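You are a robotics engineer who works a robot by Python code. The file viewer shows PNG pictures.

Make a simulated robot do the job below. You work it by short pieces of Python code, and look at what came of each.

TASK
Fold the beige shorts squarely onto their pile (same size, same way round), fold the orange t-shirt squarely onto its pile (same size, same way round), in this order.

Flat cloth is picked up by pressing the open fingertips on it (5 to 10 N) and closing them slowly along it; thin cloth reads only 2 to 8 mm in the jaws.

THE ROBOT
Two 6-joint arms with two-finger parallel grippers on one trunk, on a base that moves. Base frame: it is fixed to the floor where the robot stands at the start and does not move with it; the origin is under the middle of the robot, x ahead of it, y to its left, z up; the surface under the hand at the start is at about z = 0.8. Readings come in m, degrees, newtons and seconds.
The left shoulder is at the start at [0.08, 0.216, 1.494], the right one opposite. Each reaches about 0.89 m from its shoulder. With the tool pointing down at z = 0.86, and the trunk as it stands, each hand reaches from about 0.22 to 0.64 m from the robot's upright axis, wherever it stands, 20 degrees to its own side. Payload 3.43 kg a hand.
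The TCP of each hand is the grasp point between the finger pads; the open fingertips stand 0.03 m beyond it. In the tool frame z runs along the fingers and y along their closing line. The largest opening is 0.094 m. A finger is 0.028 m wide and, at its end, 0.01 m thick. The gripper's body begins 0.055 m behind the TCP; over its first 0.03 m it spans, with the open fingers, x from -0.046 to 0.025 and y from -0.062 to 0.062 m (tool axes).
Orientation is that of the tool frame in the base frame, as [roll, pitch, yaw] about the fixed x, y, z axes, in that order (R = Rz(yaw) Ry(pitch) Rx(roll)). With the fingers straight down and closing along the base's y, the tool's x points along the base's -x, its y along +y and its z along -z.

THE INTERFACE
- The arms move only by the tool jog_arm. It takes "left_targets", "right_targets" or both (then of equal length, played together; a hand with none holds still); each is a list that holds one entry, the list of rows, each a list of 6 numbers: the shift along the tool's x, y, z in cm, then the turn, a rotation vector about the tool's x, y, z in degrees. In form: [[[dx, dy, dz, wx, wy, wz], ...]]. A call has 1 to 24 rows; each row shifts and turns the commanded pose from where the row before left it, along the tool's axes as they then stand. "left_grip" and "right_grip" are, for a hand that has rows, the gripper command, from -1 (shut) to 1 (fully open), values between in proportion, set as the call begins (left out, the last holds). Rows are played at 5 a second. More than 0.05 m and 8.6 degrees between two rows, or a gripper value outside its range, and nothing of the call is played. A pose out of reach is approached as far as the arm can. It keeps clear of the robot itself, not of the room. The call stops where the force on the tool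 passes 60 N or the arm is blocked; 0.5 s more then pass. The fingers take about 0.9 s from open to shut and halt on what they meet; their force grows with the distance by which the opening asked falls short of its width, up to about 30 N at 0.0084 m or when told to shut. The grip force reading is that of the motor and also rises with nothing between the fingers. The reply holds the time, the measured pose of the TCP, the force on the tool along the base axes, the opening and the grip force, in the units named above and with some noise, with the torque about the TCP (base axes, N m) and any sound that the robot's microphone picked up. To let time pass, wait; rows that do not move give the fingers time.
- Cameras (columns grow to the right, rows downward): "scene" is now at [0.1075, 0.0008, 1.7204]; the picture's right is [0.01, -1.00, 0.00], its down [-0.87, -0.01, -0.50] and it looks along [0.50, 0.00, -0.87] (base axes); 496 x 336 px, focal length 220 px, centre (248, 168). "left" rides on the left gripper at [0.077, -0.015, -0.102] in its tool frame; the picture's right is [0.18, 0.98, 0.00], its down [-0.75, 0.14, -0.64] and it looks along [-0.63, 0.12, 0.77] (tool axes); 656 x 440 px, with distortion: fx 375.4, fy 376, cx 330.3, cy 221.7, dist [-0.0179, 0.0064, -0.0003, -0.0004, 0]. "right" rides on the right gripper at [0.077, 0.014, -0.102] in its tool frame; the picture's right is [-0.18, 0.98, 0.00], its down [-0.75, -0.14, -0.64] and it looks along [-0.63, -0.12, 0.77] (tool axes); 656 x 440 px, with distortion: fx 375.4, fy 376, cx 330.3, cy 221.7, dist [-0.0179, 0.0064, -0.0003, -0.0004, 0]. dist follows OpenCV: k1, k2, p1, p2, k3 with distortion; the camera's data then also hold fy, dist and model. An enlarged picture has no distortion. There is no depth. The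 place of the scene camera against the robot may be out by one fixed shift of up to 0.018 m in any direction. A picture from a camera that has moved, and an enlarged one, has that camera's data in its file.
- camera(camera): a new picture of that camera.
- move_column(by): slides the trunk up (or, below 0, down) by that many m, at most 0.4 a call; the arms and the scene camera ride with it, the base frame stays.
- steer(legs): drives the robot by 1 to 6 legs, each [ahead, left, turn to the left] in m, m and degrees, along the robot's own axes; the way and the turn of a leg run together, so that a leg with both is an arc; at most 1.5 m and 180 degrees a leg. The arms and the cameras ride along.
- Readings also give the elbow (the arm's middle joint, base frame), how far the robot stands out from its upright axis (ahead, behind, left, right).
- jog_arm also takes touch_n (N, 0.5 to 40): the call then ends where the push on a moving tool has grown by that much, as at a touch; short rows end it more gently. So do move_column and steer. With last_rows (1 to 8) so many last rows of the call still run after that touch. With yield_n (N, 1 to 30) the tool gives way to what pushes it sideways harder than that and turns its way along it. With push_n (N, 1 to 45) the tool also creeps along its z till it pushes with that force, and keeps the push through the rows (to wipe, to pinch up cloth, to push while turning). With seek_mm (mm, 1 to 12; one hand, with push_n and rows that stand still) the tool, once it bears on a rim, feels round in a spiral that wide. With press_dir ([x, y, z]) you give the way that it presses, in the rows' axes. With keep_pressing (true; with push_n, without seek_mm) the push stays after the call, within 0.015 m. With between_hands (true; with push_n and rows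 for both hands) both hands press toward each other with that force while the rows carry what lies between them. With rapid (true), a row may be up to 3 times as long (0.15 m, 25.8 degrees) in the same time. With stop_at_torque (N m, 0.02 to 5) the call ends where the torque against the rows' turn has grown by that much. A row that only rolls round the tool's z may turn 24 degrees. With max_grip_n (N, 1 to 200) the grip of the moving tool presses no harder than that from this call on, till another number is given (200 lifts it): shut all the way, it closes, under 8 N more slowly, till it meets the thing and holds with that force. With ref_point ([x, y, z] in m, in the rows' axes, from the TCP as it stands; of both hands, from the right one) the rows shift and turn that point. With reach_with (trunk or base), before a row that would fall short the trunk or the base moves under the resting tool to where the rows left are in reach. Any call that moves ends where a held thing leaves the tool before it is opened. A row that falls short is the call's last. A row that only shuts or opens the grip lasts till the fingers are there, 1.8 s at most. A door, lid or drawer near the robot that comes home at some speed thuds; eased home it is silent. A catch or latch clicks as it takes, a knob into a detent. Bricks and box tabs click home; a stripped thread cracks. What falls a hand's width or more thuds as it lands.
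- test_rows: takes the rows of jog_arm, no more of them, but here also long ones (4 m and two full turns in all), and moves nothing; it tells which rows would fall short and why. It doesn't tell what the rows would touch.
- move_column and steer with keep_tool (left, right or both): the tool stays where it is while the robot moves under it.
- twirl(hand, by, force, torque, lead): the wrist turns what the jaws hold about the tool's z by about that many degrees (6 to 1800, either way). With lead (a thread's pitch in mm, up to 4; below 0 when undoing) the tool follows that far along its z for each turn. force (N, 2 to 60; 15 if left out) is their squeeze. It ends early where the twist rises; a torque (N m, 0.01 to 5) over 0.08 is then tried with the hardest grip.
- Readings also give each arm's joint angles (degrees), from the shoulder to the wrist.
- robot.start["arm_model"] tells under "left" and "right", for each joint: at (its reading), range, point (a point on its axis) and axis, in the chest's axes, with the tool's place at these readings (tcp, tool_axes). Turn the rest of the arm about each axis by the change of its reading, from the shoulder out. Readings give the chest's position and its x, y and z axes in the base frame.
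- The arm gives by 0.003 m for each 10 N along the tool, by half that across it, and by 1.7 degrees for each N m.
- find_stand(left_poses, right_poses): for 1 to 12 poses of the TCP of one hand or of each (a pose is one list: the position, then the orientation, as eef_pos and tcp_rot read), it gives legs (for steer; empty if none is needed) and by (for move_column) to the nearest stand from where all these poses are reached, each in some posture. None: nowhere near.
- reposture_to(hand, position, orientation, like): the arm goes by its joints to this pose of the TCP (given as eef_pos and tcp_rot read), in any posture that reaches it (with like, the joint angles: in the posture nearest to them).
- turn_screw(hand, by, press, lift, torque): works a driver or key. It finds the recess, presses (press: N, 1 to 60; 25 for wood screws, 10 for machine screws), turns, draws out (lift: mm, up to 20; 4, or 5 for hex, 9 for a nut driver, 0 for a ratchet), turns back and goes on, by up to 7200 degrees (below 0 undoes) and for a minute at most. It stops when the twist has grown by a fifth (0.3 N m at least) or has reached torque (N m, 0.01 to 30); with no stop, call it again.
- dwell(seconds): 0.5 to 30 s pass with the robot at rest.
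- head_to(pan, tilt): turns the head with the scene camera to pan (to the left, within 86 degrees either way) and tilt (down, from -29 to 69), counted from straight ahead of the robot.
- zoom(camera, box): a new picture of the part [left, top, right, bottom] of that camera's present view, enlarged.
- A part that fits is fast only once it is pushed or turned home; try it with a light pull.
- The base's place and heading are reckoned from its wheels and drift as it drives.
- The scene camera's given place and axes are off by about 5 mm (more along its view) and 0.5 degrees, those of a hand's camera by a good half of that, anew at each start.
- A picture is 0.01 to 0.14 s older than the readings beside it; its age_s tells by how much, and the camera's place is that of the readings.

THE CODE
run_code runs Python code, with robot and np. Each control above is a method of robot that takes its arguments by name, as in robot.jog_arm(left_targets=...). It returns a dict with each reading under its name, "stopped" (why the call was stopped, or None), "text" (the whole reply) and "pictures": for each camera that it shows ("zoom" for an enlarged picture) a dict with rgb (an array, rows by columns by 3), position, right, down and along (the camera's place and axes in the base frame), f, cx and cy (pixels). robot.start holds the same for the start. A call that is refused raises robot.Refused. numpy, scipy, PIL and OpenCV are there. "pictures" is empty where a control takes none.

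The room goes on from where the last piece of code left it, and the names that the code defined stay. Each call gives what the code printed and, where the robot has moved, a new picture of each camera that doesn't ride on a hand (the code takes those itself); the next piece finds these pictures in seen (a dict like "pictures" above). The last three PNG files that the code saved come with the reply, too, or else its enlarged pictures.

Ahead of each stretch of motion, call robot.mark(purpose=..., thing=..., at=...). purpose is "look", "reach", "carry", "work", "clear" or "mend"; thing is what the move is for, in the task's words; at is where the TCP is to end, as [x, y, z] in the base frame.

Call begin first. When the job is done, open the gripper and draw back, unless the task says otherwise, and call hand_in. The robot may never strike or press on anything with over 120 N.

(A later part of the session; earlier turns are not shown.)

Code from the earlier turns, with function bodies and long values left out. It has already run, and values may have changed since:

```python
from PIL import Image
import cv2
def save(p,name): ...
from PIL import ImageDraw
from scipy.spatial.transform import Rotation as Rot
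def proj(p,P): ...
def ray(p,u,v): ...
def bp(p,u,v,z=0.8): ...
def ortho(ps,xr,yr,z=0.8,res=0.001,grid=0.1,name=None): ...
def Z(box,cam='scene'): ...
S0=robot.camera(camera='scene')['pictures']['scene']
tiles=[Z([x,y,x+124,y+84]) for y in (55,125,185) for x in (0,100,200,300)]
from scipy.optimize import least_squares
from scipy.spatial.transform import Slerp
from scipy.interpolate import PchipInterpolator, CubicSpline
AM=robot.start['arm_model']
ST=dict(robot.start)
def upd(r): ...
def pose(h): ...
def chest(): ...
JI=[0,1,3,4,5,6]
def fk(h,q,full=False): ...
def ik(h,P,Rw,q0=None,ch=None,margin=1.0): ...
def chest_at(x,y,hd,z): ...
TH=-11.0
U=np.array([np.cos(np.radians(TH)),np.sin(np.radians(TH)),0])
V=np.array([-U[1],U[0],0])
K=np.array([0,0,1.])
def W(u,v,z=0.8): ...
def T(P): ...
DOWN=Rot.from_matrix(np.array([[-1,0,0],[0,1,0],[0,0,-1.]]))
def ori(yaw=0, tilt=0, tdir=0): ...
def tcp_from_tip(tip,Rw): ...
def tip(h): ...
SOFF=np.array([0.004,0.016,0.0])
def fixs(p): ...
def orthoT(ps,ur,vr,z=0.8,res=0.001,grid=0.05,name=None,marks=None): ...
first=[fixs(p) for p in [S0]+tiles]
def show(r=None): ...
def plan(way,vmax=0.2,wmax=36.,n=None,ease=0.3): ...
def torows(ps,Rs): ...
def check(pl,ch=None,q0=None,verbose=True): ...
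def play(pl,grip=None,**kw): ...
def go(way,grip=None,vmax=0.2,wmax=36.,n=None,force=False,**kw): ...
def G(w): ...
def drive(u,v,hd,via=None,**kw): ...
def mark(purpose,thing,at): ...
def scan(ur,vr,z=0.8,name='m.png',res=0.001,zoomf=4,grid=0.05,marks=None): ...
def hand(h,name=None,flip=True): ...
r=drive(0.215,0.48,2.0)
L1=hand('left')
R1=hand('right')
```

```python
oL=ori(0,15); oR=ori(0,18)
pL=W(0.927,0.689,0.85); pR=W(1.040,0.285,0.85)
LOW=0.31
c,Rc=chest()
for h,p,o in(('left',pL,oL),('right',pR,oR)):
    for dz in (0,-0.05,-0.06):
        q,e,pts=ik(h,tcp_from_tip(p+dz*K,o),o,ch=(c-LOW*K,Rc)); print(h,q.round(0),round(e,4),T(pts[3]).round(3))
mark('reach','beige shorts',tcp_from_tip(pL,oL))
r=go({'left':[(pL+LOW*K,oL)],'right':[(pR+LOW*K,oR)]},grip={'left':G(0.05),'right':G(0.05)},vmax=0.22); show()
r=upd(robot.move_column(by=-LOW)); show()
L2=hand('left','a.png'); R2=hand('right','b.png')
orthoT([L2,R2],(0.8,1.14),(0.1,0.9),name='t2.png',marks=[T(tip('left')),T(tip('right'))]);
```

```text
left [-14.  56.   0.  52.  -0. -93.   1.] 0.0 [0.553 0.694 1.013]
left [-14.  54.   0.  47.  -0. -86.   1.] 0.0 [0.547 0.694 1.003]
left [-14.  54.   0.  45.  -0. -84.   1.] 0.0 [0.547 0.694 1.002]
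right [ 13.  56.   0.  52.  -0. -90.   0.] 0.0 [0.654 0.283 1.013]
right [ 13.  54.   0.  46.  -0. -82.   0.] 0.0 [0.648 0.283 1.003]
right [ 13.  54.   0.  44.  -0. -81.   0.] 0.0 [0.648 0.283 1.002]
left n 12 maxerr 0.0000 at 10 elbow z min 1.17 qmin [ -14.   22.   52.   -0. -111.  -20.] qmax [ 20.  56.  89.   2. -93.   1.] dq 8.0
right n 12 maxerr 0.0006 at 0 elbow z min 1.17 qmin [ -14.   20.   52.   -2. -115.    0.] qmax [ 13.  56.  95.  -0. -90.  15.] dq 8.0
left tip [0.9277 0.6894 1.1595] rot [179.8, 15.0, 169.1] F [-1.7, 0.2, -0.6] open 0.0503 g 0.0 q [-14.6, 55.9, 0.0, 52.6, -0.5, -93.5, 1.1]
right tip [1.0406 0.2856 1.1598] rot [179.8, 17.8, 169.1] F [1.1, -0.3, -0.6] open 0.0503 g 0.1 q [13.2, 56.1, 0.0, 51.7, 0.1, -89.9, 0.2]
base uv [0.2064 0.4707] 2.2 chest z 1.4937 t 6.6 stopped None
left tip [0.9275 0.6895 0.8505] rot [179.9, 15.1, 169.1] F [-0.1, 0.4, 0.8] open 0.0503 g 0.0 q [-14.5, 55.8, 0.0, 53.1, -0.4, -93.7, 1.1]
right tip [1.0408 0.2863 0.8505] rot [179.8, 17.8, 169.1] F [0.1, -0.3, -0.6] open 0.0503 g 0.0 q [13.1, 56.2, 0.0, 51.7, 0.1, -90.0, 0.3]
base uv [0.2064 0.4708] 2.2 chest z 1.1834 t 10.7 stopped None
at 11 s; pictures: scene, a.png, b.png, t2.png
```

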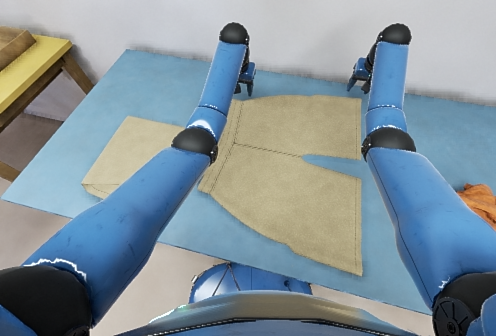

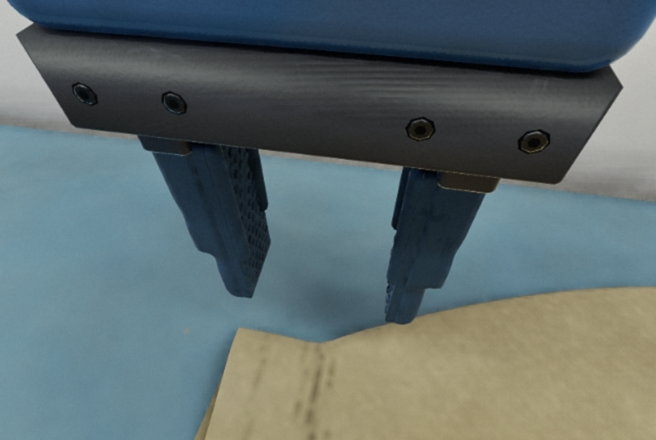

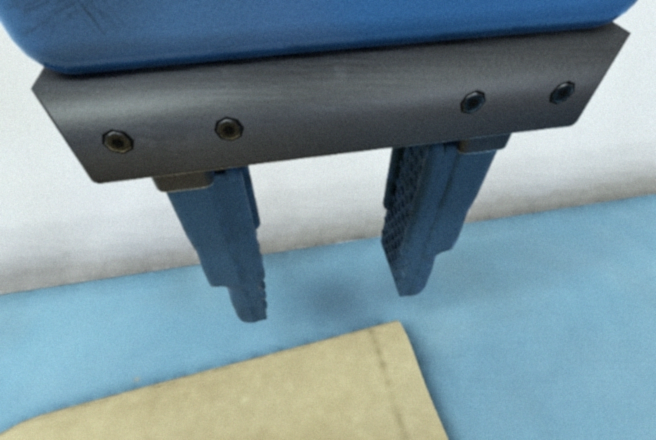

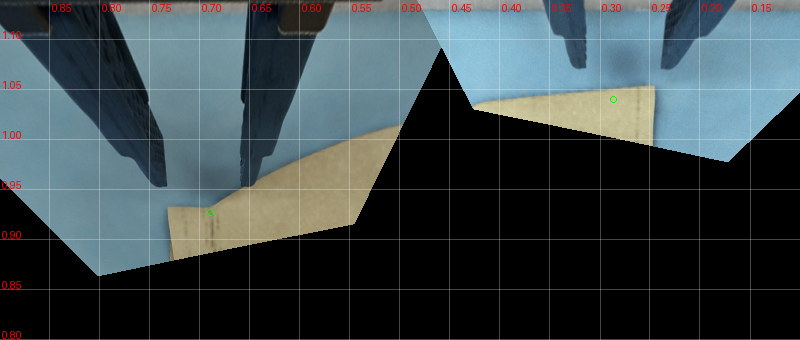

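```python
mark('reach','beige shorts',tcp_from_tip(W(0.922,0.690,0.806),oL))
r=go({'left':[(W(0.921,0.690,0.813),oL)],'right':[(W(1.037,0.285,0.813),oR)]},vmax=0.1); show()
Z0=[0.]*6
r=upd(robot.jog_arm(left_targets=[[Z0]*3],right_targets=[[Z0]*3],push_n=7)); print(r['text']); show()
L2=hand('left','a.png'); R2=hand('right','b.png')
```

```text
left n 4 maxerr 0.0000 at 0 elbow z min 0.99 qmin [-15.  53.  52.  -0. -93.   1.] qmax [-14.  55.  53.  -0. -90.   1.] dq 1.0
right n 4 maxerr 0.0000 at 2 elbow z min 1.00 qmin [ 13.  54.  50.  -0. -89.   0.] qmax [ 13.  56.  51.   0. -86.   0.] dq 2.0
left tip [0.9209 0.6905 0.8118] rot [-179.8, 15.0, 168.9] F [0.6, 0.1, 1.3] open 0.0503 g 0.2 q [-14.3, 52.6, 0.0, 52.3, 0.0, -89.9, 0.7]
right tip [1.0373 0.2851 0.8121] rot [-179.7, 17.9, 169.2] F [2.0, -0.5, -2.4] open 0.0503 g 0.1 q [13.0, 53.7, 0.0, 49.7, -0.4, -85.4, 0.2]
base uv [0.2064 0.4708] 2.2 chest z 1.1834 t 11.9 stopped None
clock: 12.9
left_eef_pos: [1.0285, 0.5039, 0.8367]
left_tcp_rot: [-179.8, 15.1, 168.9]
left_ft_force: [0.4, 0.0, 0.7]
left_mean force: [0.57, -0.11, 0.71]
left_torque: [0.09, 0.1, -0.07]
left_opening: 0.0503
left_gripper_force: 0.0
left_joint angles: [-14.3, 52.8, 0.0, 51.1, 0.0, -88.8, 0.7]
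left_elbow: [0.667, 0.58, 0.994]
right_eef_pos: [1.0656, 0.0835, 0.8351]
right_tcp_rot: [-179.6, 18.0, 169.2]
right_ft_force: [-3.8, 0.7, 6.3]
right_mean force: [-0.86, 0.18, 2.37]
right_torque: [-0.05, 0.1, 0.03]
right_opening: 0.0503
right_gripper_force: 0.2
right_joint angles: [13.0, 54.4, 0.0, 47.1, -0.4, -83.5, 0.2]
right_elbow: [0.691, 0.155, 1.003]
left joints allow a turn about the tool's z of: [170.0, -170.0]
right joints allow a turn about the tool's z of: [170.0, -170.0]
trunk travel left (down, up): [-0.515, 0.325]
robot x, y, heading: [0.2923, 0.4228, 2.2]
stands out: [0.79, 0.41, 0.37, 0.42]
chest position: [0.2906, 0.4254, 1.1835]
chest axes: [[0.9991, 0.0425, 0.001], [-0.0425, 0.9991, -0.0004], [-0.001, 0.0004, 1.0]]
head pan, tilt: [0.5, 60.2]
left tip [0.9213 0.6908 0.8077] rot [-179.8, 15.1, 168.9] F [0.4, 0.0, 0.7] open 0.0503 g 0.0 q [-14.3, 52.8, 0.0, 51.1, 0.0, -88.8, 0.7]
right tip [1.0394 0.2851 0.8066] rot [-179.6, 18.0, 169.2] F [-3.8, 0.7, 6.3] open 0.0503 g 0.2 q [13.0, 54.4, 0.0, 47.1, -0.4, -83.5, 0.2]
base uv [0.2063 0.4708] 2.2 chest z 1.1835 t 12.9 stopped None
at 13 s; pictures: scene, a.png, b.png
```

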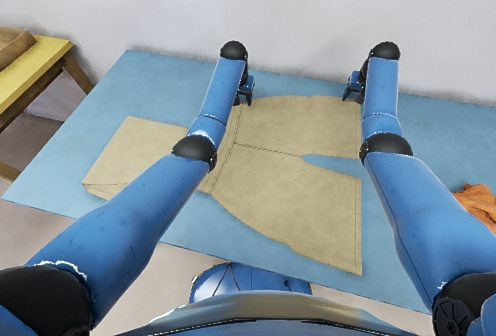

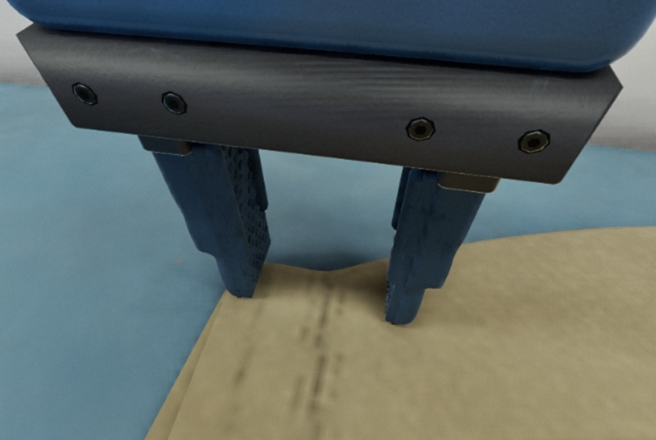

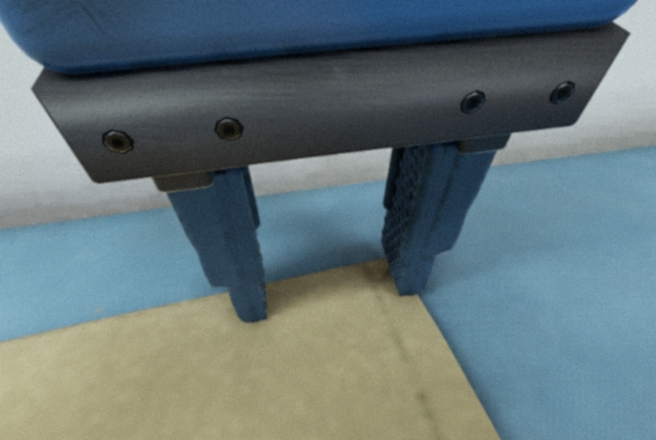

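```python
r=upd(robot.jog_arm(left_targets=[[Z0]*3],right_targets=[[Z0]*3],push_n=7)); show()
if ST['left_ft_force'][2]>4:
    for w in (0.033,0.016,0.0):
        r=upd(robot.jog_arm(left_targets=[[[0,-0.35,0,0,0,0]]*2],right_targets=[[[0,0.35,0,0,0,0]]*2],left_grip=G(w),right_grip=G(w),push_n=7)); show()
L2=hand('left','a.png'); R2=hand('right','b.png')
```

```text
left tip [0.9219 0.6905 0.8056] rot [-179.9, 15.1, 168.9] F [-3.0, 0.4, 5.3] open 0.0503 g 0.0 q [-14.4, 53.0, 0.0, 50.3, -0.1, -88.2, 0.8]
right tip [1.0393 0.2851 0.8066] rot [-179.7, 18.0, 169.2] F [-3.0, 0.4, 5.3] open 0.0503 g 0.0 q [13.0, 54.4, 0.0, 47.0, -0.4, -83.5, 0.2]
base uv [0.2064 0.4707] 2.2 chest z 1.1835 t 13.7 stopped None
left tip [0.9234 0.6839 0.8056] rot [-179.9, 15.2, 168.8] F [1.5, 1.4, 6.2] open 0.0318 g 0.4 q [-15.0, 53.3, 0.0, 49.7, -0.2, -87.9, 1.3]
right tip [1.0403 0.2919 0.8066] rot [-179.6, 18.4, 169.1] F [-1.6, -0.7, 6.7] open 0.0325 g 1.5 q [12.4, 54.2, 0.0, 47.3, -0.8, -83.1, 1.0]
base uv [0.2064 0.4708] 2.2 chest z 1.1834 t 14.8 stopped None
left tip [0.9234 0.6765 0.8056] rot [-179.6, 15.0, 168.8] F [0.7, 1.4, 6.0] open 0.0163 g 0.2 q [-15.5, 53.5, 0.0, 49.2, -0.1, -87.8, 1.8]
right tip [1.0401 0.2985 0.8064] rot [-179.6, 18.3, 169.1] F [-1.3, -0.4, 4.8] open 0.0155 g 1.5 q [11.8, 54.4, 0.0, 46.9, -0.9, -83.2, 1.5]
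base uv [0.2064 0.4707] 2.2 chest z 1.1834 t 16.2 stopped None
left tip [0.9232 0.6694 0.8058] rot [-179.9, 14.9, 168.7] F [-1.3, 1.7, 6.4] open 0.0092 g 29.0 q [-16.2, 53.8, 0.0, 48.7, -0.5, -87.7, 2.5]
right tip [1.0402 0.3048 0.8064] rot [-179.7, 18.4, 169.1] F [-0.6, -2.1, 6.9] open 0.0085 g 25.4 q [11.2, 54.4, 0.0, 46.7, -1.0, -82.9, 2.1]
base uv [0.2064 0.4707] 2.2 chest z 1.1834 t 17.9 stopped None
at 18 s; pictures: scene, a.png, b.png
```

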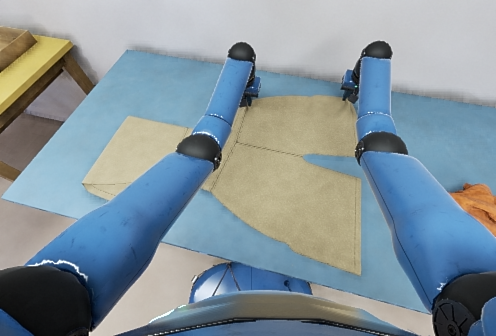

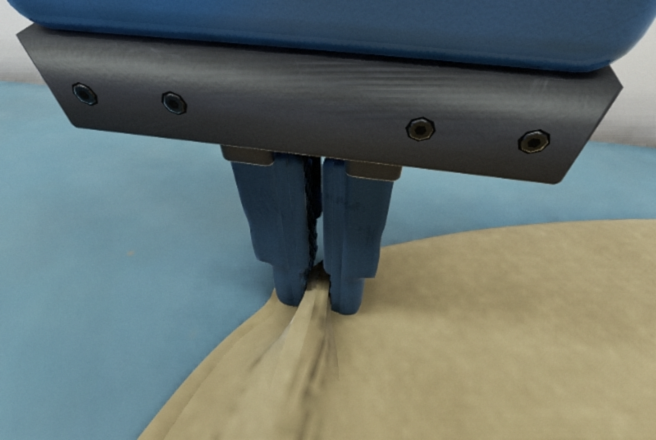

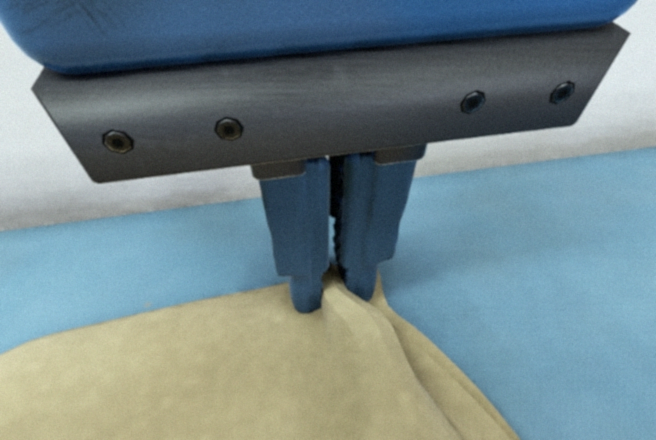

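```python
UC=0.733
vL=0.669; vR=0.305
def A(a,z,v): return W(UC+a+0.012,v,0.806+z)
wayA={'left':[(A(0.165,0.05,vL),ori(0,22)),(A(0.135,0.105,vL),ori(0,32)),(A(0.10,0.135,vL),ori(0,42))],
      'right':[(A(0.27,0.085,vR),ori(0,26)),(A(0.195,0.19,vR),ori(0,38)),(A(0.11,0.245,vR),ori(0,50))]}
pl=plan(wayA,vmax=0.16); ok=check(pl)
c,Rc=chest()
for h,p,o in(('left',A(-0.1,0.135,vL),ori(0,42)),('right',A(-0.09,0.245,vR),ori(0,50)),('left',A(-0.175,0.02,vL),ori(0,42)),('right',A(-0.2,0.18,vR),ori(0,50)),('right',A(-0.29,0.02,vR),ori(0,50))):
    q,e,pts=ik(h,tcp_from_tip(p,o),o,ch=(c-0.2*U,Rc)); print(h,q.round(0),round(e,4),T(pts[3]).round(3))
if ok:
    mark('work','beige shorts',A(-0.175,0.03,vL))
    r=play(pl); show()
    L2=hand('left','a.png'); R2=hand('right','b.png')
```

```text
left n 12 maxerr 0.0000 at 11 elbow z min 0.90 qmin [-17.  32.  51.  -3. -99.   2.] qmax [-16.  53. 107.  -1. -89.   3.] dq 7.0
right n 12 maxerr 0.0033 at 11 elbow z min 0.90 qmin [   9.   33.   50.   -3. -115.    1.] qmax [ 11.  53. 132.  -1. -85.   2.] dq 10.0
left [-17.  32.   0. 107.  -3. -98.   3.] 0.0 [0.255 0.685 0.897]
right [   9.   33.    0.  132.   -3. -114.    1.] 0.0051 [0.357 0.297 0.899]
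left [-18.  12.   0. 116.  -3. -86.   4.] 0.0 [0.139 0.692 0.836]
right [   7.   16.    0.  146.   -6. -114.    2.] 0.0299 [0.263 0.296 0.845]
right [  3. -30.   0. 146. -10. -65.  11.] 0.0189 [-0.015  0.255  0.851]
left tip [0.8455 0.6692 0.9359] rot [-179.7, 42.1, 169.0] F [-0.5, -0.8, 0.1] open 0.008 g 25.7 q [-17.3, 31.5, 0.0, 107.9, -2.4, -97.3, 2.6]
right tip [0.8568 0.3059 1.0447] rot [179.8, 49.9, 168.9] F [1.4, 0.3, -2.1] open 0.0083 g 24.9 q [9.5, 32.7, 0.0, 132.5, -3.2, -115.3, 1.2]
base uv [0.2064 0.4708] 2.2 chest z 1.1834 t 20.9 stopped None
at 22 s; pictures: scene, a.png, b.png
```

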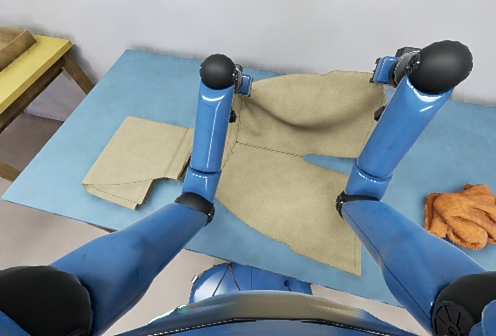

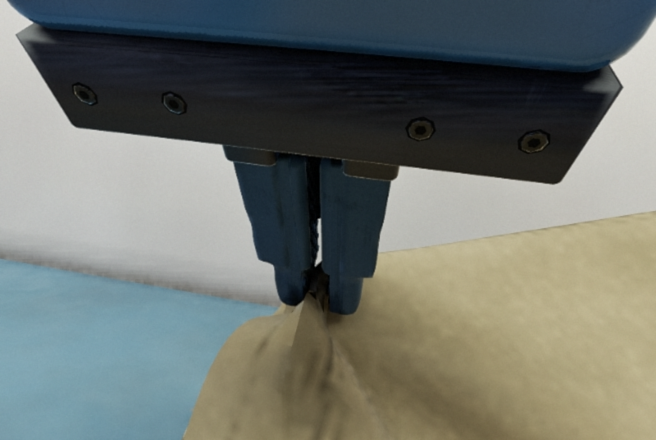

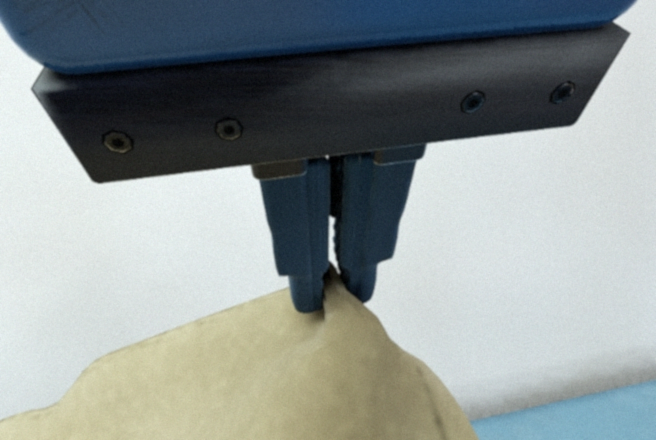

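```python
r=upd(robot.move_column(by=0.25,keep_tool='both')); show()
def hd_now():
    c,Rc=chest(); return np.degrees(np.arctan2(Rc[1,0],Rc[0,0]))
def slide(du,dv,**kw):
    d=Rot.from_euler('z',-hd_now(),degrees=True).apply(du*U+dv*V)
    r=upd(robot.steer(legs=[[float(d[0]),float(d[1]),0.]],**kw))
    if r['stopped']: print('STOPPED',r['stopped'])
    return r
slide(-0.2,0); show()
sc=scan((0.33,1.15),(0.15,1.2),name='t1.png')
L2=hand('left','a.png'); R2=hand('right','b.png')
```

```text
left tip [0.8459 0.6692 0.9351] rot [-179.7, 42.0, 169.0] F [-0.9, 0.2, -0.3] open 0.008 g 24.7 q [-17.3, 16.3, 0.0, 83.2, -2.8, -57.4, 4.4]
right tip [0.8565 0.3058 1.0444] rot [179.8, 49.9, 168.9] F [-0.1, 0.0, -2.0] open 0.0083 g 25.3 q [9.5, 2.0, 0.0, 117.6, -3.1, -69.7, 3.7]
base uv [0.2064 0.4708] 2.2 chest z 1.432 t 25.9 stopped None
left tip [0.6434 0.6694 0.9369] rot [-179.7, 42.2, 169.2] F [-1.2, 0.6, 0.1] open 0.008 g 24.6 q [-17.3, 16.3, 0.0, 83.3, -2.8, -57.5, 4.4]
right tip [0.6544 0.3061 1.0461] rot [179.8, 50.0, 169.0] F [1.4, -0.1, -3.3] open 0.0083 g 25.2 q [9.5, 2.0, 0.0, 117.7, -3.1, -69.9, 3.6]
base uv [0.0071 0.4745] 2.6 chest z 1.4319 t 28.4 stopped None
at 30 s; pictures: scene, t1.png, a.png, b.png
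```

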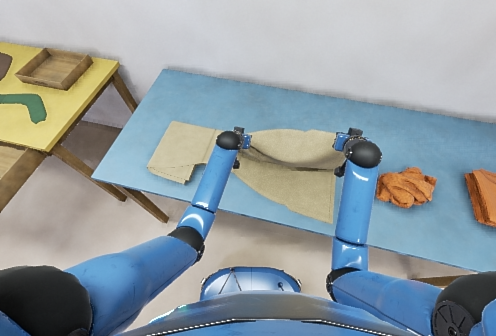

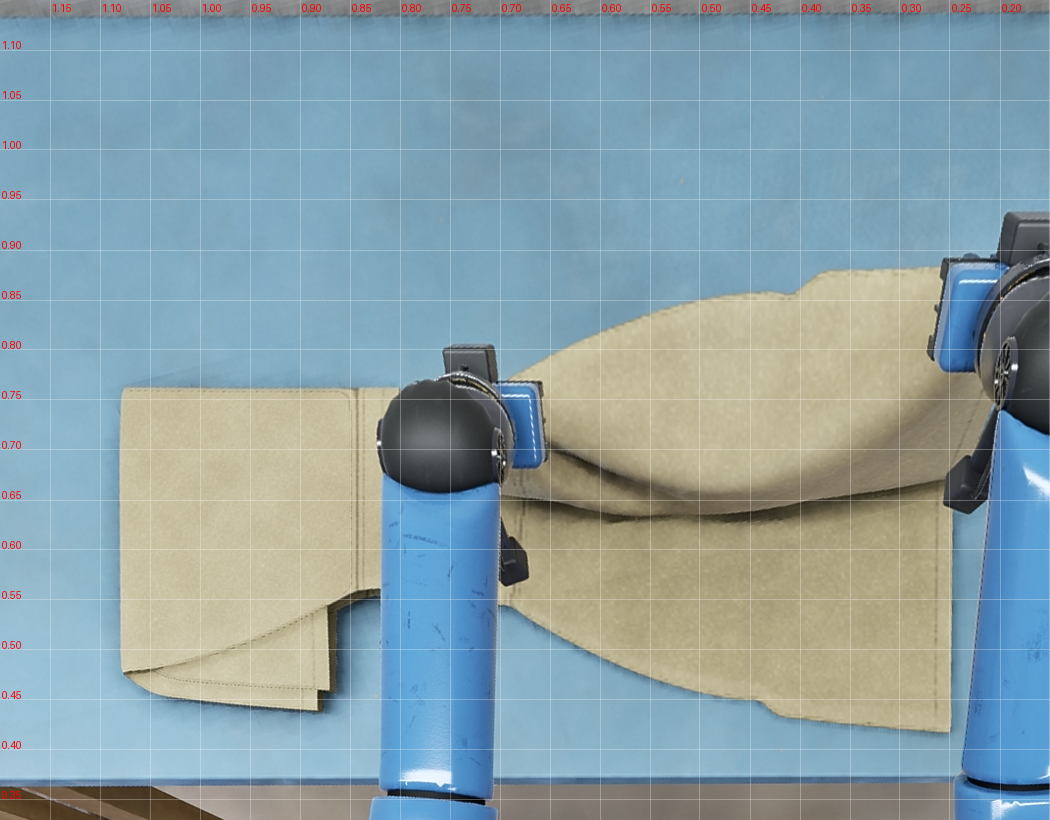

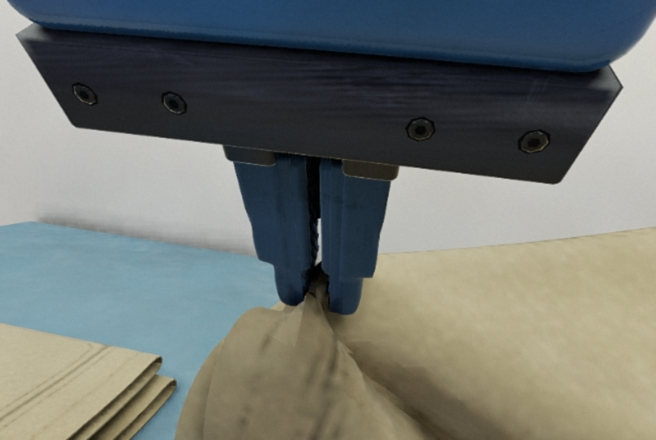

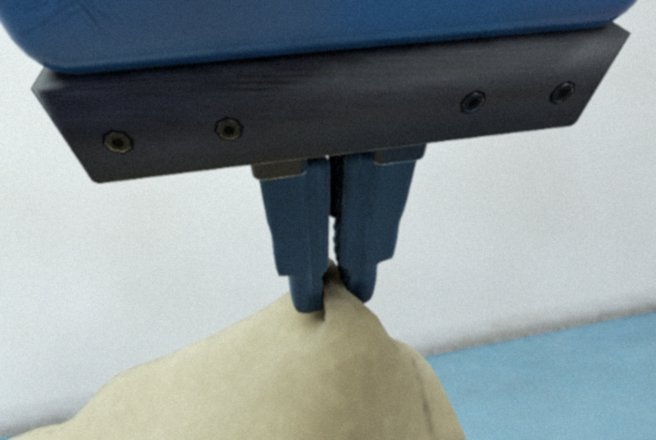

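```python
UC=0.737; vL=0.673; vR=0.304
def A(a,z,v): return W(UC+a,v,0.8+z)
wayB={'left':[(A(-0.135,0.115,vL),ori(0,54)),(A(-0.170,0.055,vL),ori(0,60))],
      'right':[(A(-0.21,0.20,vR),ori(0,63)),(A(-0.285,0.07,vR),ori(0,72))]}
r=go(wayB,vmax=0.16); show()
sc=scan((0.33,0.95),(0.15,0.9),name='t1.png')
L2=hand('left','a.png'); R2=hand('right','b.png')
```

```text
left n 11 maxerr 0.0000 at 2 elbow z min 1.07 qmin [-18.  -1.  80. -12. -56.   4.] qmax [-17.  15.  89.  -3. -20.  14.] dq 5.0
right n 11 maxerr 0.0000 at 9 elbow z min 1.07 qmin [  -0.  -35.   99. -117.  -68.    4.] qmax [  9.  -0. 127.  -3. -12. 122.] dq 40.0
left tip [0.568  0.6727 0.8542] rot [-179.6, 59.8, 169.2] F [-2.0, -0.7, 0.6] open 0.008 g 25.1 q [-18.1, -1.2, 0.0, 80.4, -11.0, -19.7, 12.8]
right tip [0.4537 0.3038 0.8691] rot [-179.8, 71.9, 169.2] F [2.4, 1.5, -1.4] open 0.0085 g 25.1 q [0.3, -34.0, 0.0, 98.8, -117.0, -14.2, 121.9]
base uv [0.0075 0.4744] 2.6 chest z 1.4319 t 32.6 stopped None
at 33 s; pictures: scene, t1.png, a.png, b.png
```

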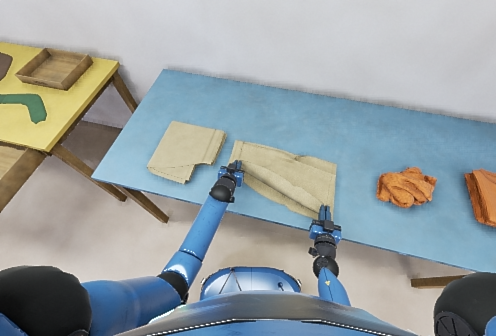

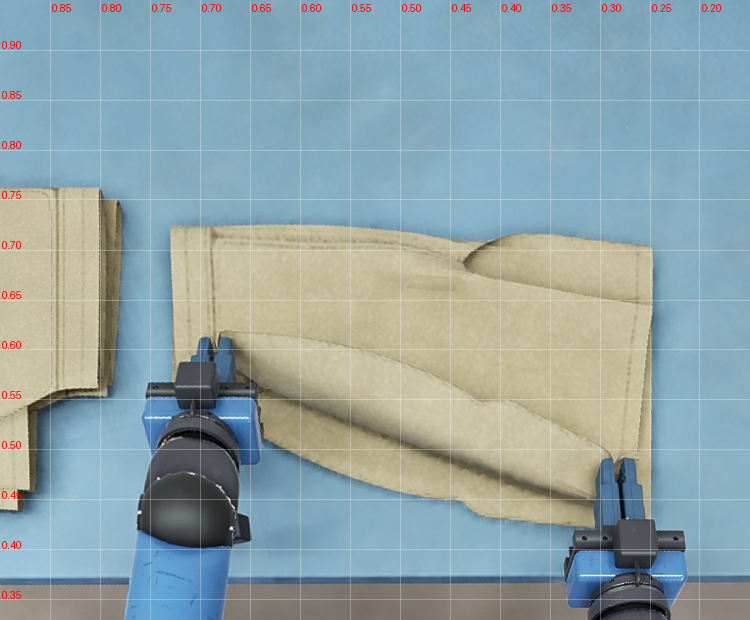

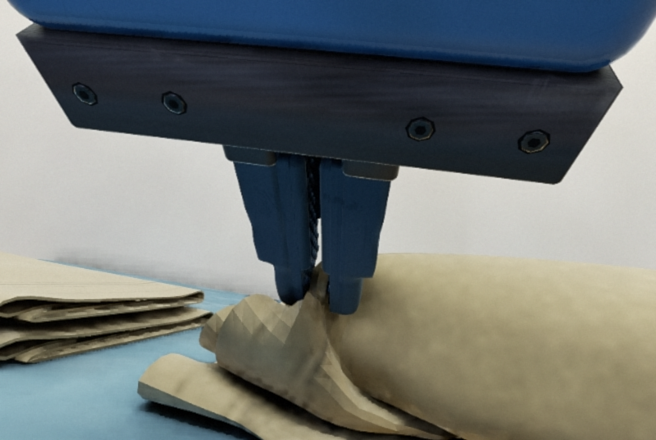

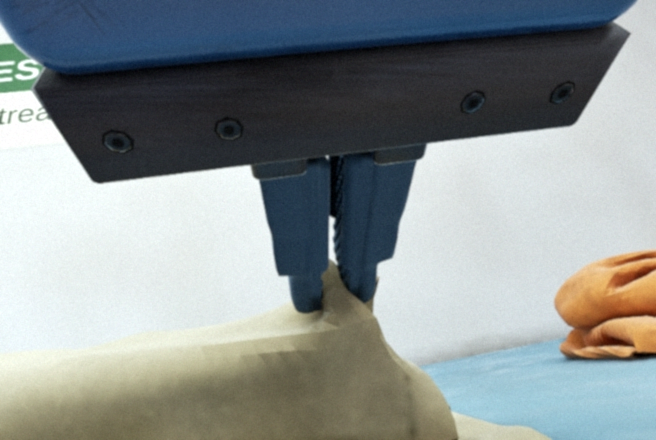

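```python
save(Z([265,140,345,200]),'z1.png'); save(Z([220,130,300,190]),'z2.png')
orthoT([fixs(Z([222+40*i,130+45*j,222+40*i+82,130+45*j+56])) for i in range(2) for j in range(2)],(0.38,0.8),(0.2,0.8),res=0.0006,name='t1.png');
```

```text
at 33 s; pictures: z1.png, z2.png, t1.png
```

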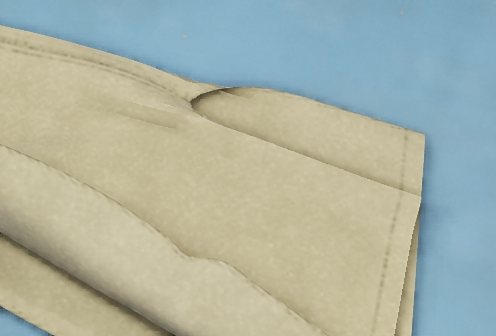

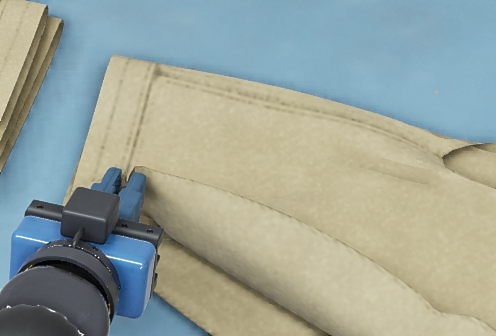

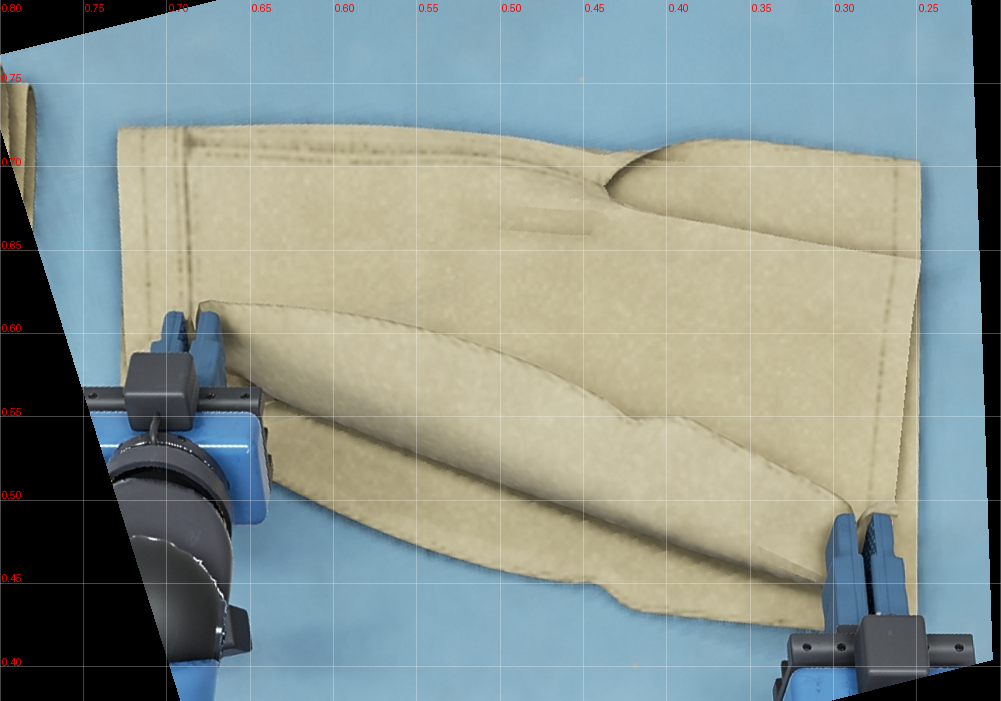

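```python
mark('mend','beige shorts',A(-0.138,0.08,vL))
wayC={'left':[(A(-0.10,0.115,vL),ori(0,58)),(A(-0.015,0.16,vL),ori(0,56)),(A(-0.065,0.12,vL),ori(0,58)),(A(-0.138,0.055,vL),ori(0,60))],
      'right':[(A(-0.17,0.20,vR),ori(0,62)),(A(-0.01,0.275,vR),ori(0,58)),(A(-0.10,0.195,vR),ori(0,60)),(A(-0.226,0.07,vR),ori(0,62))]}
pl=plan(wayC,vmax=0.17); ok=check(pl)
if ok:
    r=play(pl); show()
    orthoT([fixs(Z([222+40*i,130+45*j,222+40*i+82,130+45*j+56])) for i in range(2) for j in range(2)],(0.38,0.8),(0.2,0.8),res=0.0006,name='t1.png');
    L2=hand('left','a.png'); R2=hand('right','b.png')
```

```text
left n 21 maxerr 0.0000 at 1 elbow z min 1.07 qmin [-18.  -1.  69. -12. -37.   5.] qmax [-17.  23.  82.  -4. -19.  13.] dq 4.0
right n 21 maxerr 0.0000 at 11 elbow z min 1.07 qmin [   1.  -34.  101. -106.  -60.    3.] qmax [ 10.  10. 122.  -3. -11. 110.] dq 44.0
left tip [0.5995 0.6735 0.8548] rot [179.4, 59.9, 168.6] F [-1.7, 0.1, 1.2] open 0.008 g 24.7 q [-17.9, 3.9, 0.0, 74.5, -12.5, -19.0, 13.8]
right tip [0.5109 0.3047 0.8696] rot [-179.9, 61.9, 169.5] F [0.7, 1.1, -2.3] open 0.0083 g 25.4 q [6.0, -26.4, 0.0, 102.8, -23.9, -15.9, 26.4]
base uv [0.0075 0.4744] 2.6 chest z 1.4319 t 38.3 stopped None
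at 38 s; pictures: scene, t1.png, a.png, b.png
```

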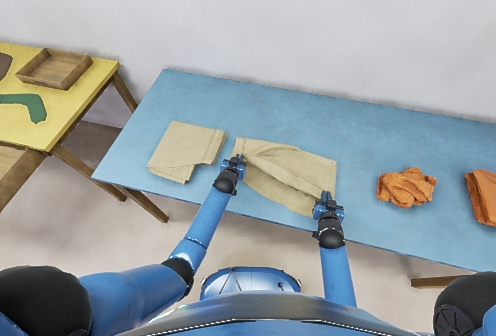

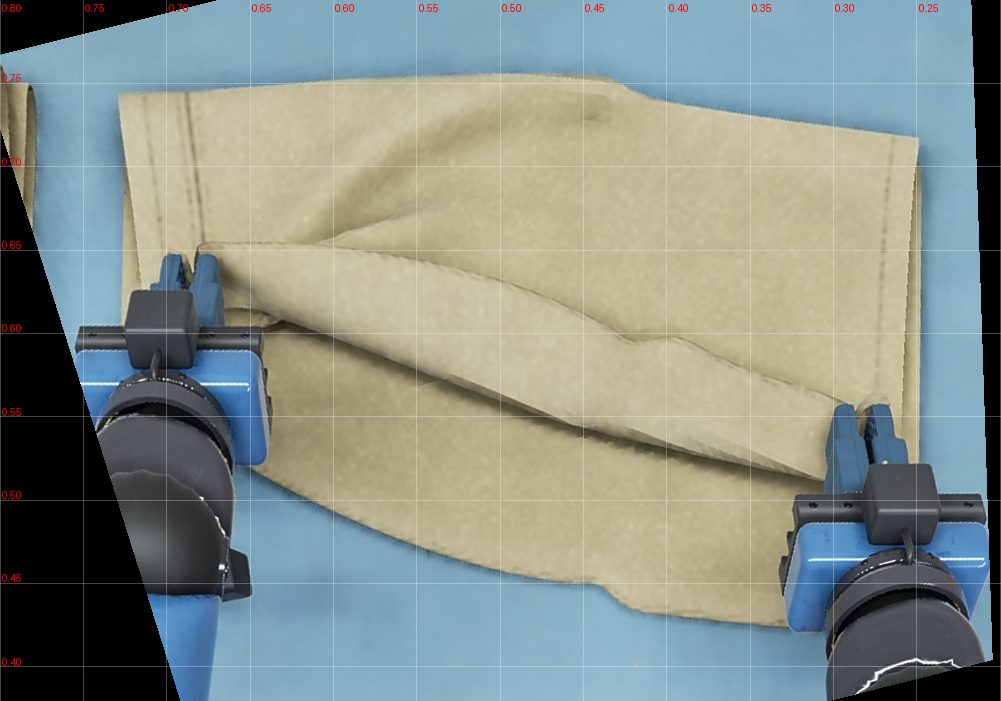

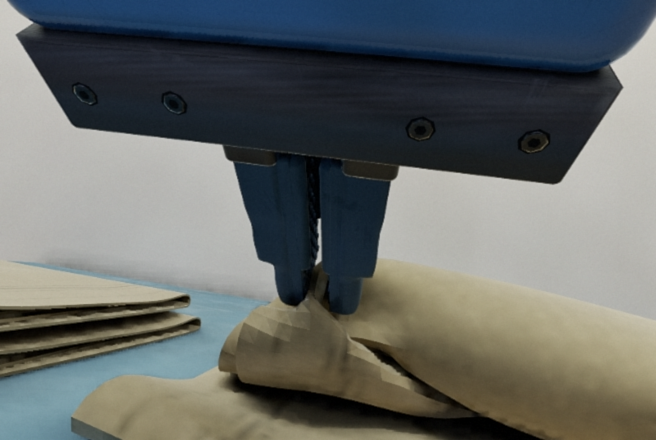

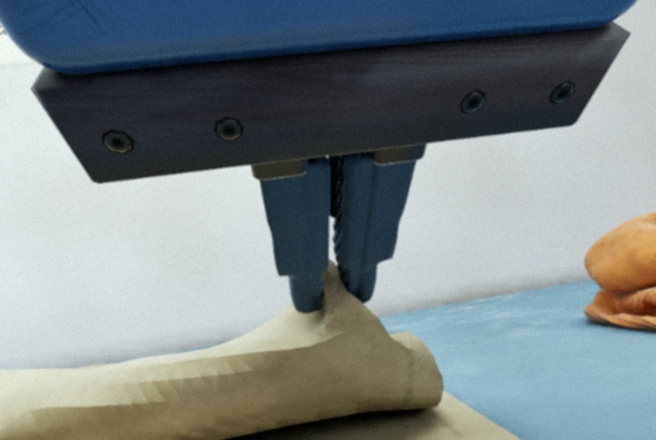

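```python
mark('clear','beige shorts',A(-0.2,0.17,vL))
way={'left':[(A(-0.142,0.058,vL+0.008),ori(0,62))],'right':[(A(-0.236,0.072,vR-0.008),ori(0,65))]}
r=go(way,grip={'left':G(0.055),'right':G(0.055)},n=4)
way={'left':[(A(-0.20,0.085,vL+0.008),ori(0,58)),(A(-0.24,0.16,vL+0.04),ori(0,40))],'right':[(A(-0.30,0.10,vR-0.008),ori(0,58)),(A(-0.32,0.18,vR-0.01),ori(0,38))]}
r=go(way,vmax=0.18); show()
sc=scan((0.33,0.85),(0.15,1.15),name='t1.png',res=0.0008,zoomf=6)
```

```text
left n 4 maxerr 0.0000 at 2 elbow z min 1.07 qmin [-18.   3.  75. -12. -19.  11.] qmax [-17.   4.  75. -10. -16.  13.] dq 1.0
right n 4 maxerr 0.0000 at 3 elbow z min 1.09 qmin [  6. -28. 102. -30. -15.  27.] qmax [  8. -27. 103. -24. -10.  32.] dq 3.0
left n 7 maxerr 0.0000 at 6 elbow z min 1.07 qmin [-17.  -8.  78. -10. -70.  -2.] qmax [-11.   1. 115.   2. -18.  11.] dq 13.0
right n 7 maxerr 0.0000 at 0 elbow z min 1.10 qmin [  5. -40. 104. -30. -68.   6.] qmax [  8. -30. 141.  -4. -12.  32.] dq 15.0
left tip [0.4966 0.7131 0.9603] rot [-179.9, 39.8, 168.9] F [-1.0, -0.4, -0.7] open 0.0553 g 0.1 q [-11.0, -5.3, 0.0, 115.2, 1.9, -70.1, -2.7]
right tip [0.4165 0.2943 0.9799] rot [-180.0, 38.3, 168.9] F [-1.1, 0.6, -1.5] open 0.0548 g 0.1 q [7.8, -34.9, 0.0, 140.7, -4.0, -67.7, 6.2]
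base uv [0.0075 0.4744] 2.6 chest z 1.4319 t 41.4 stopped None
at 41 s; pictures: scene, t1.png
```

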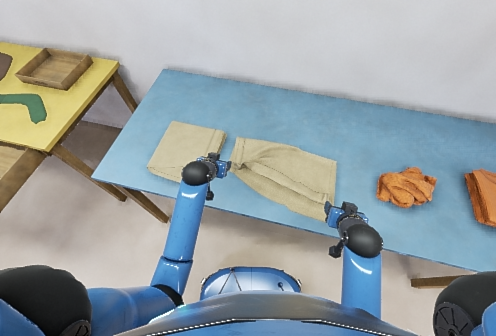

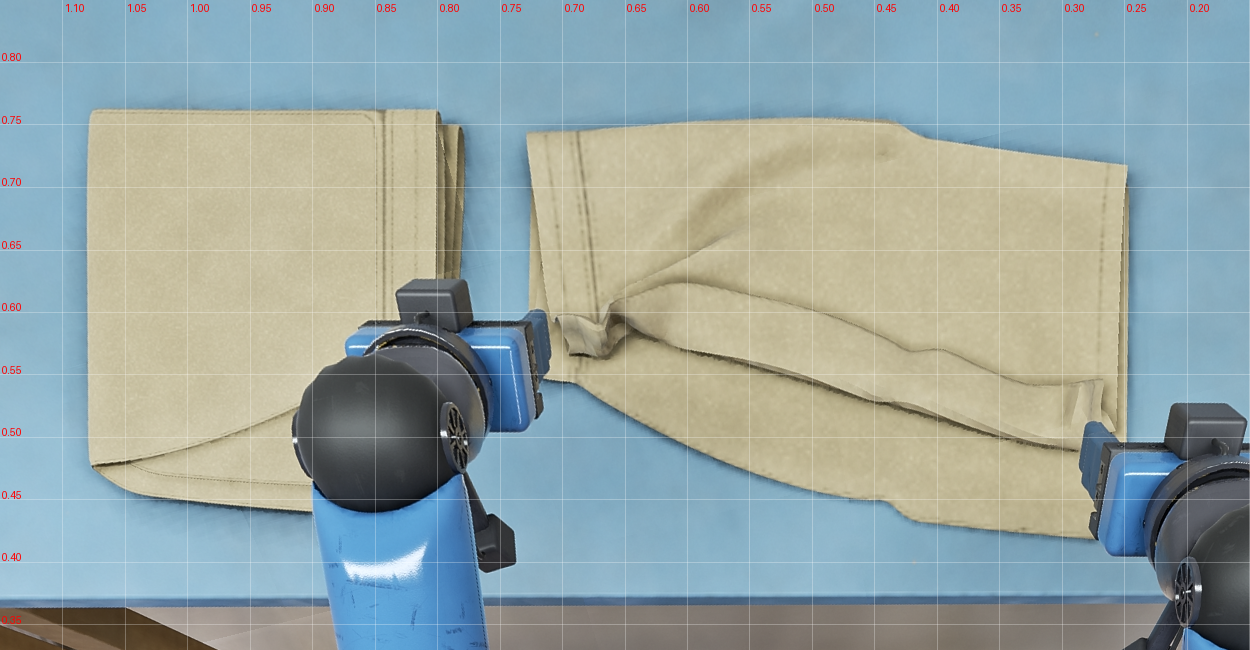

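```python
L2=hand('left','a.png'); R2=hand('right','b.png')
save(Z([222,140,282,181]),'z1.png')
```

```text
at 41 s; pictures: a.png, b.png, z1.png
```

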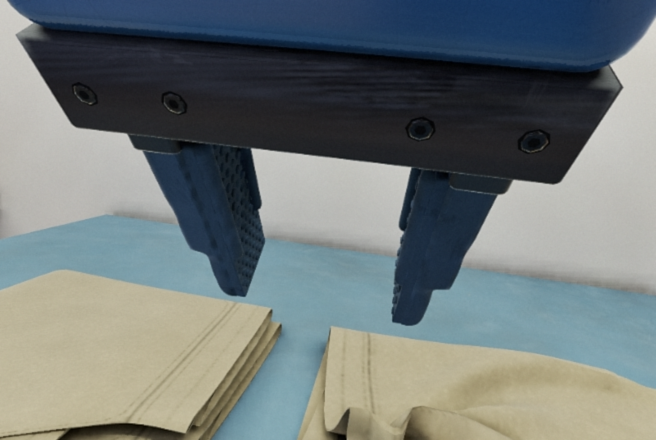

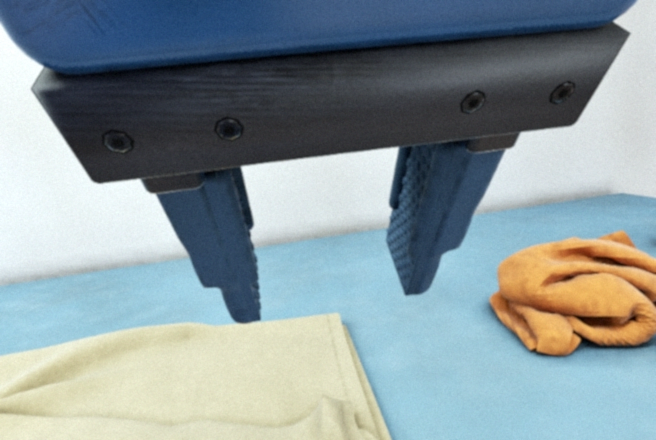

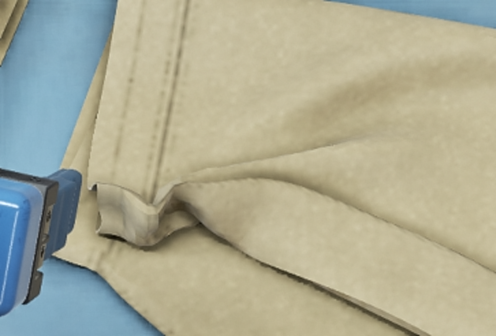

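```python
def aik(h,P,Rw,ch,flip=False):
    """closed-form IK (elbow down). returns q, ok"""
    m=AM[h]; c,Rc=ch; Pl=Rc.T@(np.asarray(P)-c); Rl=Rc.T@Rw.as_matrix()
    S=np.array(m['point'][1]); Wp=Pl-0.205*Rl[:,2]; d=Wp-S; r=np.hypot(d[0],d[1]); az=np.arctan2(d[1],d[0])
    L1,L2=0.3643,0.3197; D=np.hypot(r,d[2]); over=D-(L1+L2)
    ce=np.clip((D*D-L1*L1-L2*L2)/(2*L1*L2),-1,1); e=np.arccos(ce)
    a1=np.arctan2(r,-d[2])-np.arctan2(L2*np.sin(e),L1+L2*np.cos(e))
    er=np.array([np.cos(az),np.sin(az),0]); E=S+L1*(np.sin(a1)*er-np.cos(a1)*K)
    q=np.zeros(7); q[0]=np.degrees(az)*(1 if h=='left' else -1); q[1]=np.degrees(a1)-5.85; q[3]=np.degrees(e)+12.5
    af=np.radians(q[1]+q[3]); f=np.sin(af)*er-np.cos(af)*K; n=np.cross(er,K); up=np.cross(n,f); z=Rl[:,2]
    pit=np.arccos(np.clip(z@f,-1,1)); roll=np.arctan2(z@n,-(z@up))
    q[5]=-np.degrees(pit); q[4]=np.degrees(roll)
    if flip: q[5]*=-1; q[4]=(q[4]+360)%360-180
    q[6]=0; p,R0=fk(h,q); dR=R0.T@Rl; q[6]=-np.degrees(np.arctan2(dR[1,0],dR[0,0]))
    pts=np.array([S,E,Wp,Pl])@Rc.T+c
    return q,over,pts
for h in('left','right'):
    p,o=pose(h); print(aik(h,p,o,chest())[0].round(1),ST[h+'_joint angles'])
def segd(a,b,c,d):
    t=np.linspace(0,1,12)[:,None]; A_=a+t*(b-a); e=d-c; s=np.clip((A_-c)@e/(e@e+1e-12),0,1)[:,None]; return np.linalg.norm(A_-(c+s*e),axis=1).min()
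def caps(h,pts,Rw):
    M=Rw.as_matrix(); P=pts[3]; sy=-0.015 if h=='left' else 0.015
    f=lambda *a:P+M@np.array(a)
    return [(pts[0],pts[1],0.06),(pts[1],pts[2],0.045),(pts[2],f(0,0,-0.11),0.045),(f(-0.01,-0.035,-0.08),f(-0.01,0.035,-0.08),0.04),(f(0.088,sy,-0.115),f(0.05,sy,-0.14),0.027),(f(0,0,-0.05),f(0,0,0.02),0.02)]
def clear2(cl,cr): return min(segd(a,b,c,d)-r1-r2 for a,b,r1 in cl for c,d,r2 in cr)
def margin(h,q,over):
    return min(107-abs(q[0]),q[1]+66,124-q[1],147-q[3],q[3]-20,164-abs(q[4]),115-abs(q[5]),172-abs(q[6]),100 if over<0 else -over*1000)
def evalp(poses,ch):
    mm=1e9; cc=1e9; out=[]
    for pp in poses:
        cs={}
        for h,(t,o) in pp.items():
            q,ov,pts=aik(h,tcp_from_tip(t,o),o,ch); mm=min(mm,margin(h,q,ov)); cs[h]=caps(h,pts,o); out.append((h,q.round(0)[JI].tolist(),round(float(pts[1][2]),2)))
        if len(cs)==2: c2=clear2(cs['left'],cs['right']); cc=min(cc,c2); out.append(round(c2,3))
    return mm,cc,out
def ori2(yaw,tv,tu):
    return Rot.from_rotvec(np.cross(-K,V)*np.radians(tv))*ori(yaw,tu,0)
res=[]
for bu in(0.1,0.15,0.2):
 for bv in(0.5,0.6,0.7,0.8):
  for hd in(10,25,40,55):
   for cz in(1.4,1.5):
    for tn,tf in((10,0),(25,0),(25,10),(35,10)):
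     for yf in(180,0):
      b=W(bu,bv); ch=chest_at(b[0],b[1],TH+hd,cz)
      ps=[{'left':(W(0.57,v,z),ori2(0,tv,tn)),'right':(W(0.712,v,z),ori2(yf,tv,tf))} for v,z,tv in((0.675,0.81,0),(0.84,1.26,35),(1.08,1.05,45),(0.867,0.855,45))]
      mm,cc,_=evalp(ps,ch); res.append((round(min(mm,cc*1000),1),round(mm,1),round(cc,3),bu,bv,hd,cz,tn,tf,yf))
res.sort(reverse=True)
for x in res[:15]: print(x)
```

```text
[-11.   -5.3   0.  115.1   1.9 -70.1  -2.7] [-11.0, -5.3, 0.0, 115.2, 1.9, -70.1, -2.7]
[  7.8 -34.9   0.  140.6   3.9 -67.7  -3.1] [7.8, -34.9, 0.0, 140.7, -4.0, -67.7, 6.2]
(np.float64(3.2), np.float64(3.2), np.float64(0.07), 0.2, 0.5, 40, 1.5, 35, 10, 180)
(np.float64(3.2), np.float64(3.2), np.float64(0.024), 0.2, 0.5, 40, 1.5, 35, 10, 0)
(np.float64(2.3), np.float64(2.3), np.float64(0.05), 0.15, 0.6, 25, 1.5, 35, 10, 180)
(np.float64(2.3), np.float64(2.3), np.float64(0.024), 0.15, 0.6, 25, 1.5, 35, 10, 0)
(np.float64(0.7), np.float64(0.7), np.float64(0.037), 0.1, 0.6, 40, 1.5, 35, 10, 180)
(np.float64(0.7), np.float64(0.7), np.float64(0.025), 0.1, 0.6, 40, 1.5, 25, 10, 180)
(np.float64(0.7), np.float64(0.7), np.float64(0.024), 0.1, 0.6, 40, 1.5, 35, 10, 0)
(np.float64(0.7), np.float64(0.7), np.float64(0.005), 0.1, 0.6, 40, 1.5, 25, 10, 0)
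(np.float64(-0.2), np.float64(-0.2), np.float64(0.056), 0.15, 0.5, 55, 1.5, 35, 10, 180)
(np.float64(-0.2), np.float64(-0.2), np.float64(0.042), 0.15, 0.5, 55, 1.5, 25, 10, 180)
(np.float64(-0.2), np.float64(-0.2), np.float64(0.024), 0.15, 0.5, 55, 1.5, 35, 10, 0)
(np.float64(-0.2), np.float64(-0.2), np.float64(0.005), 0.15, 0.5, 55, 1.5, 25, 10, 0)
(np.float64(-0.6), np.float64(-0.6), np.float64(0.02), 0.1, 0.7, 25, 1.5, 35, 10, 0)
(np.float64(-1.1), np.float64(-1.1), np.float64(0.056), 0.2, 0.6, 25, 1.5, 35, 10, 180)
(np.float64(-1.1), np.float64(-1.1), np.float64(0.024), 0.2, 0.6, 25, 1.5, 35, 10, 0)
at 41 s; pictures: none, as the robot has not moved
```

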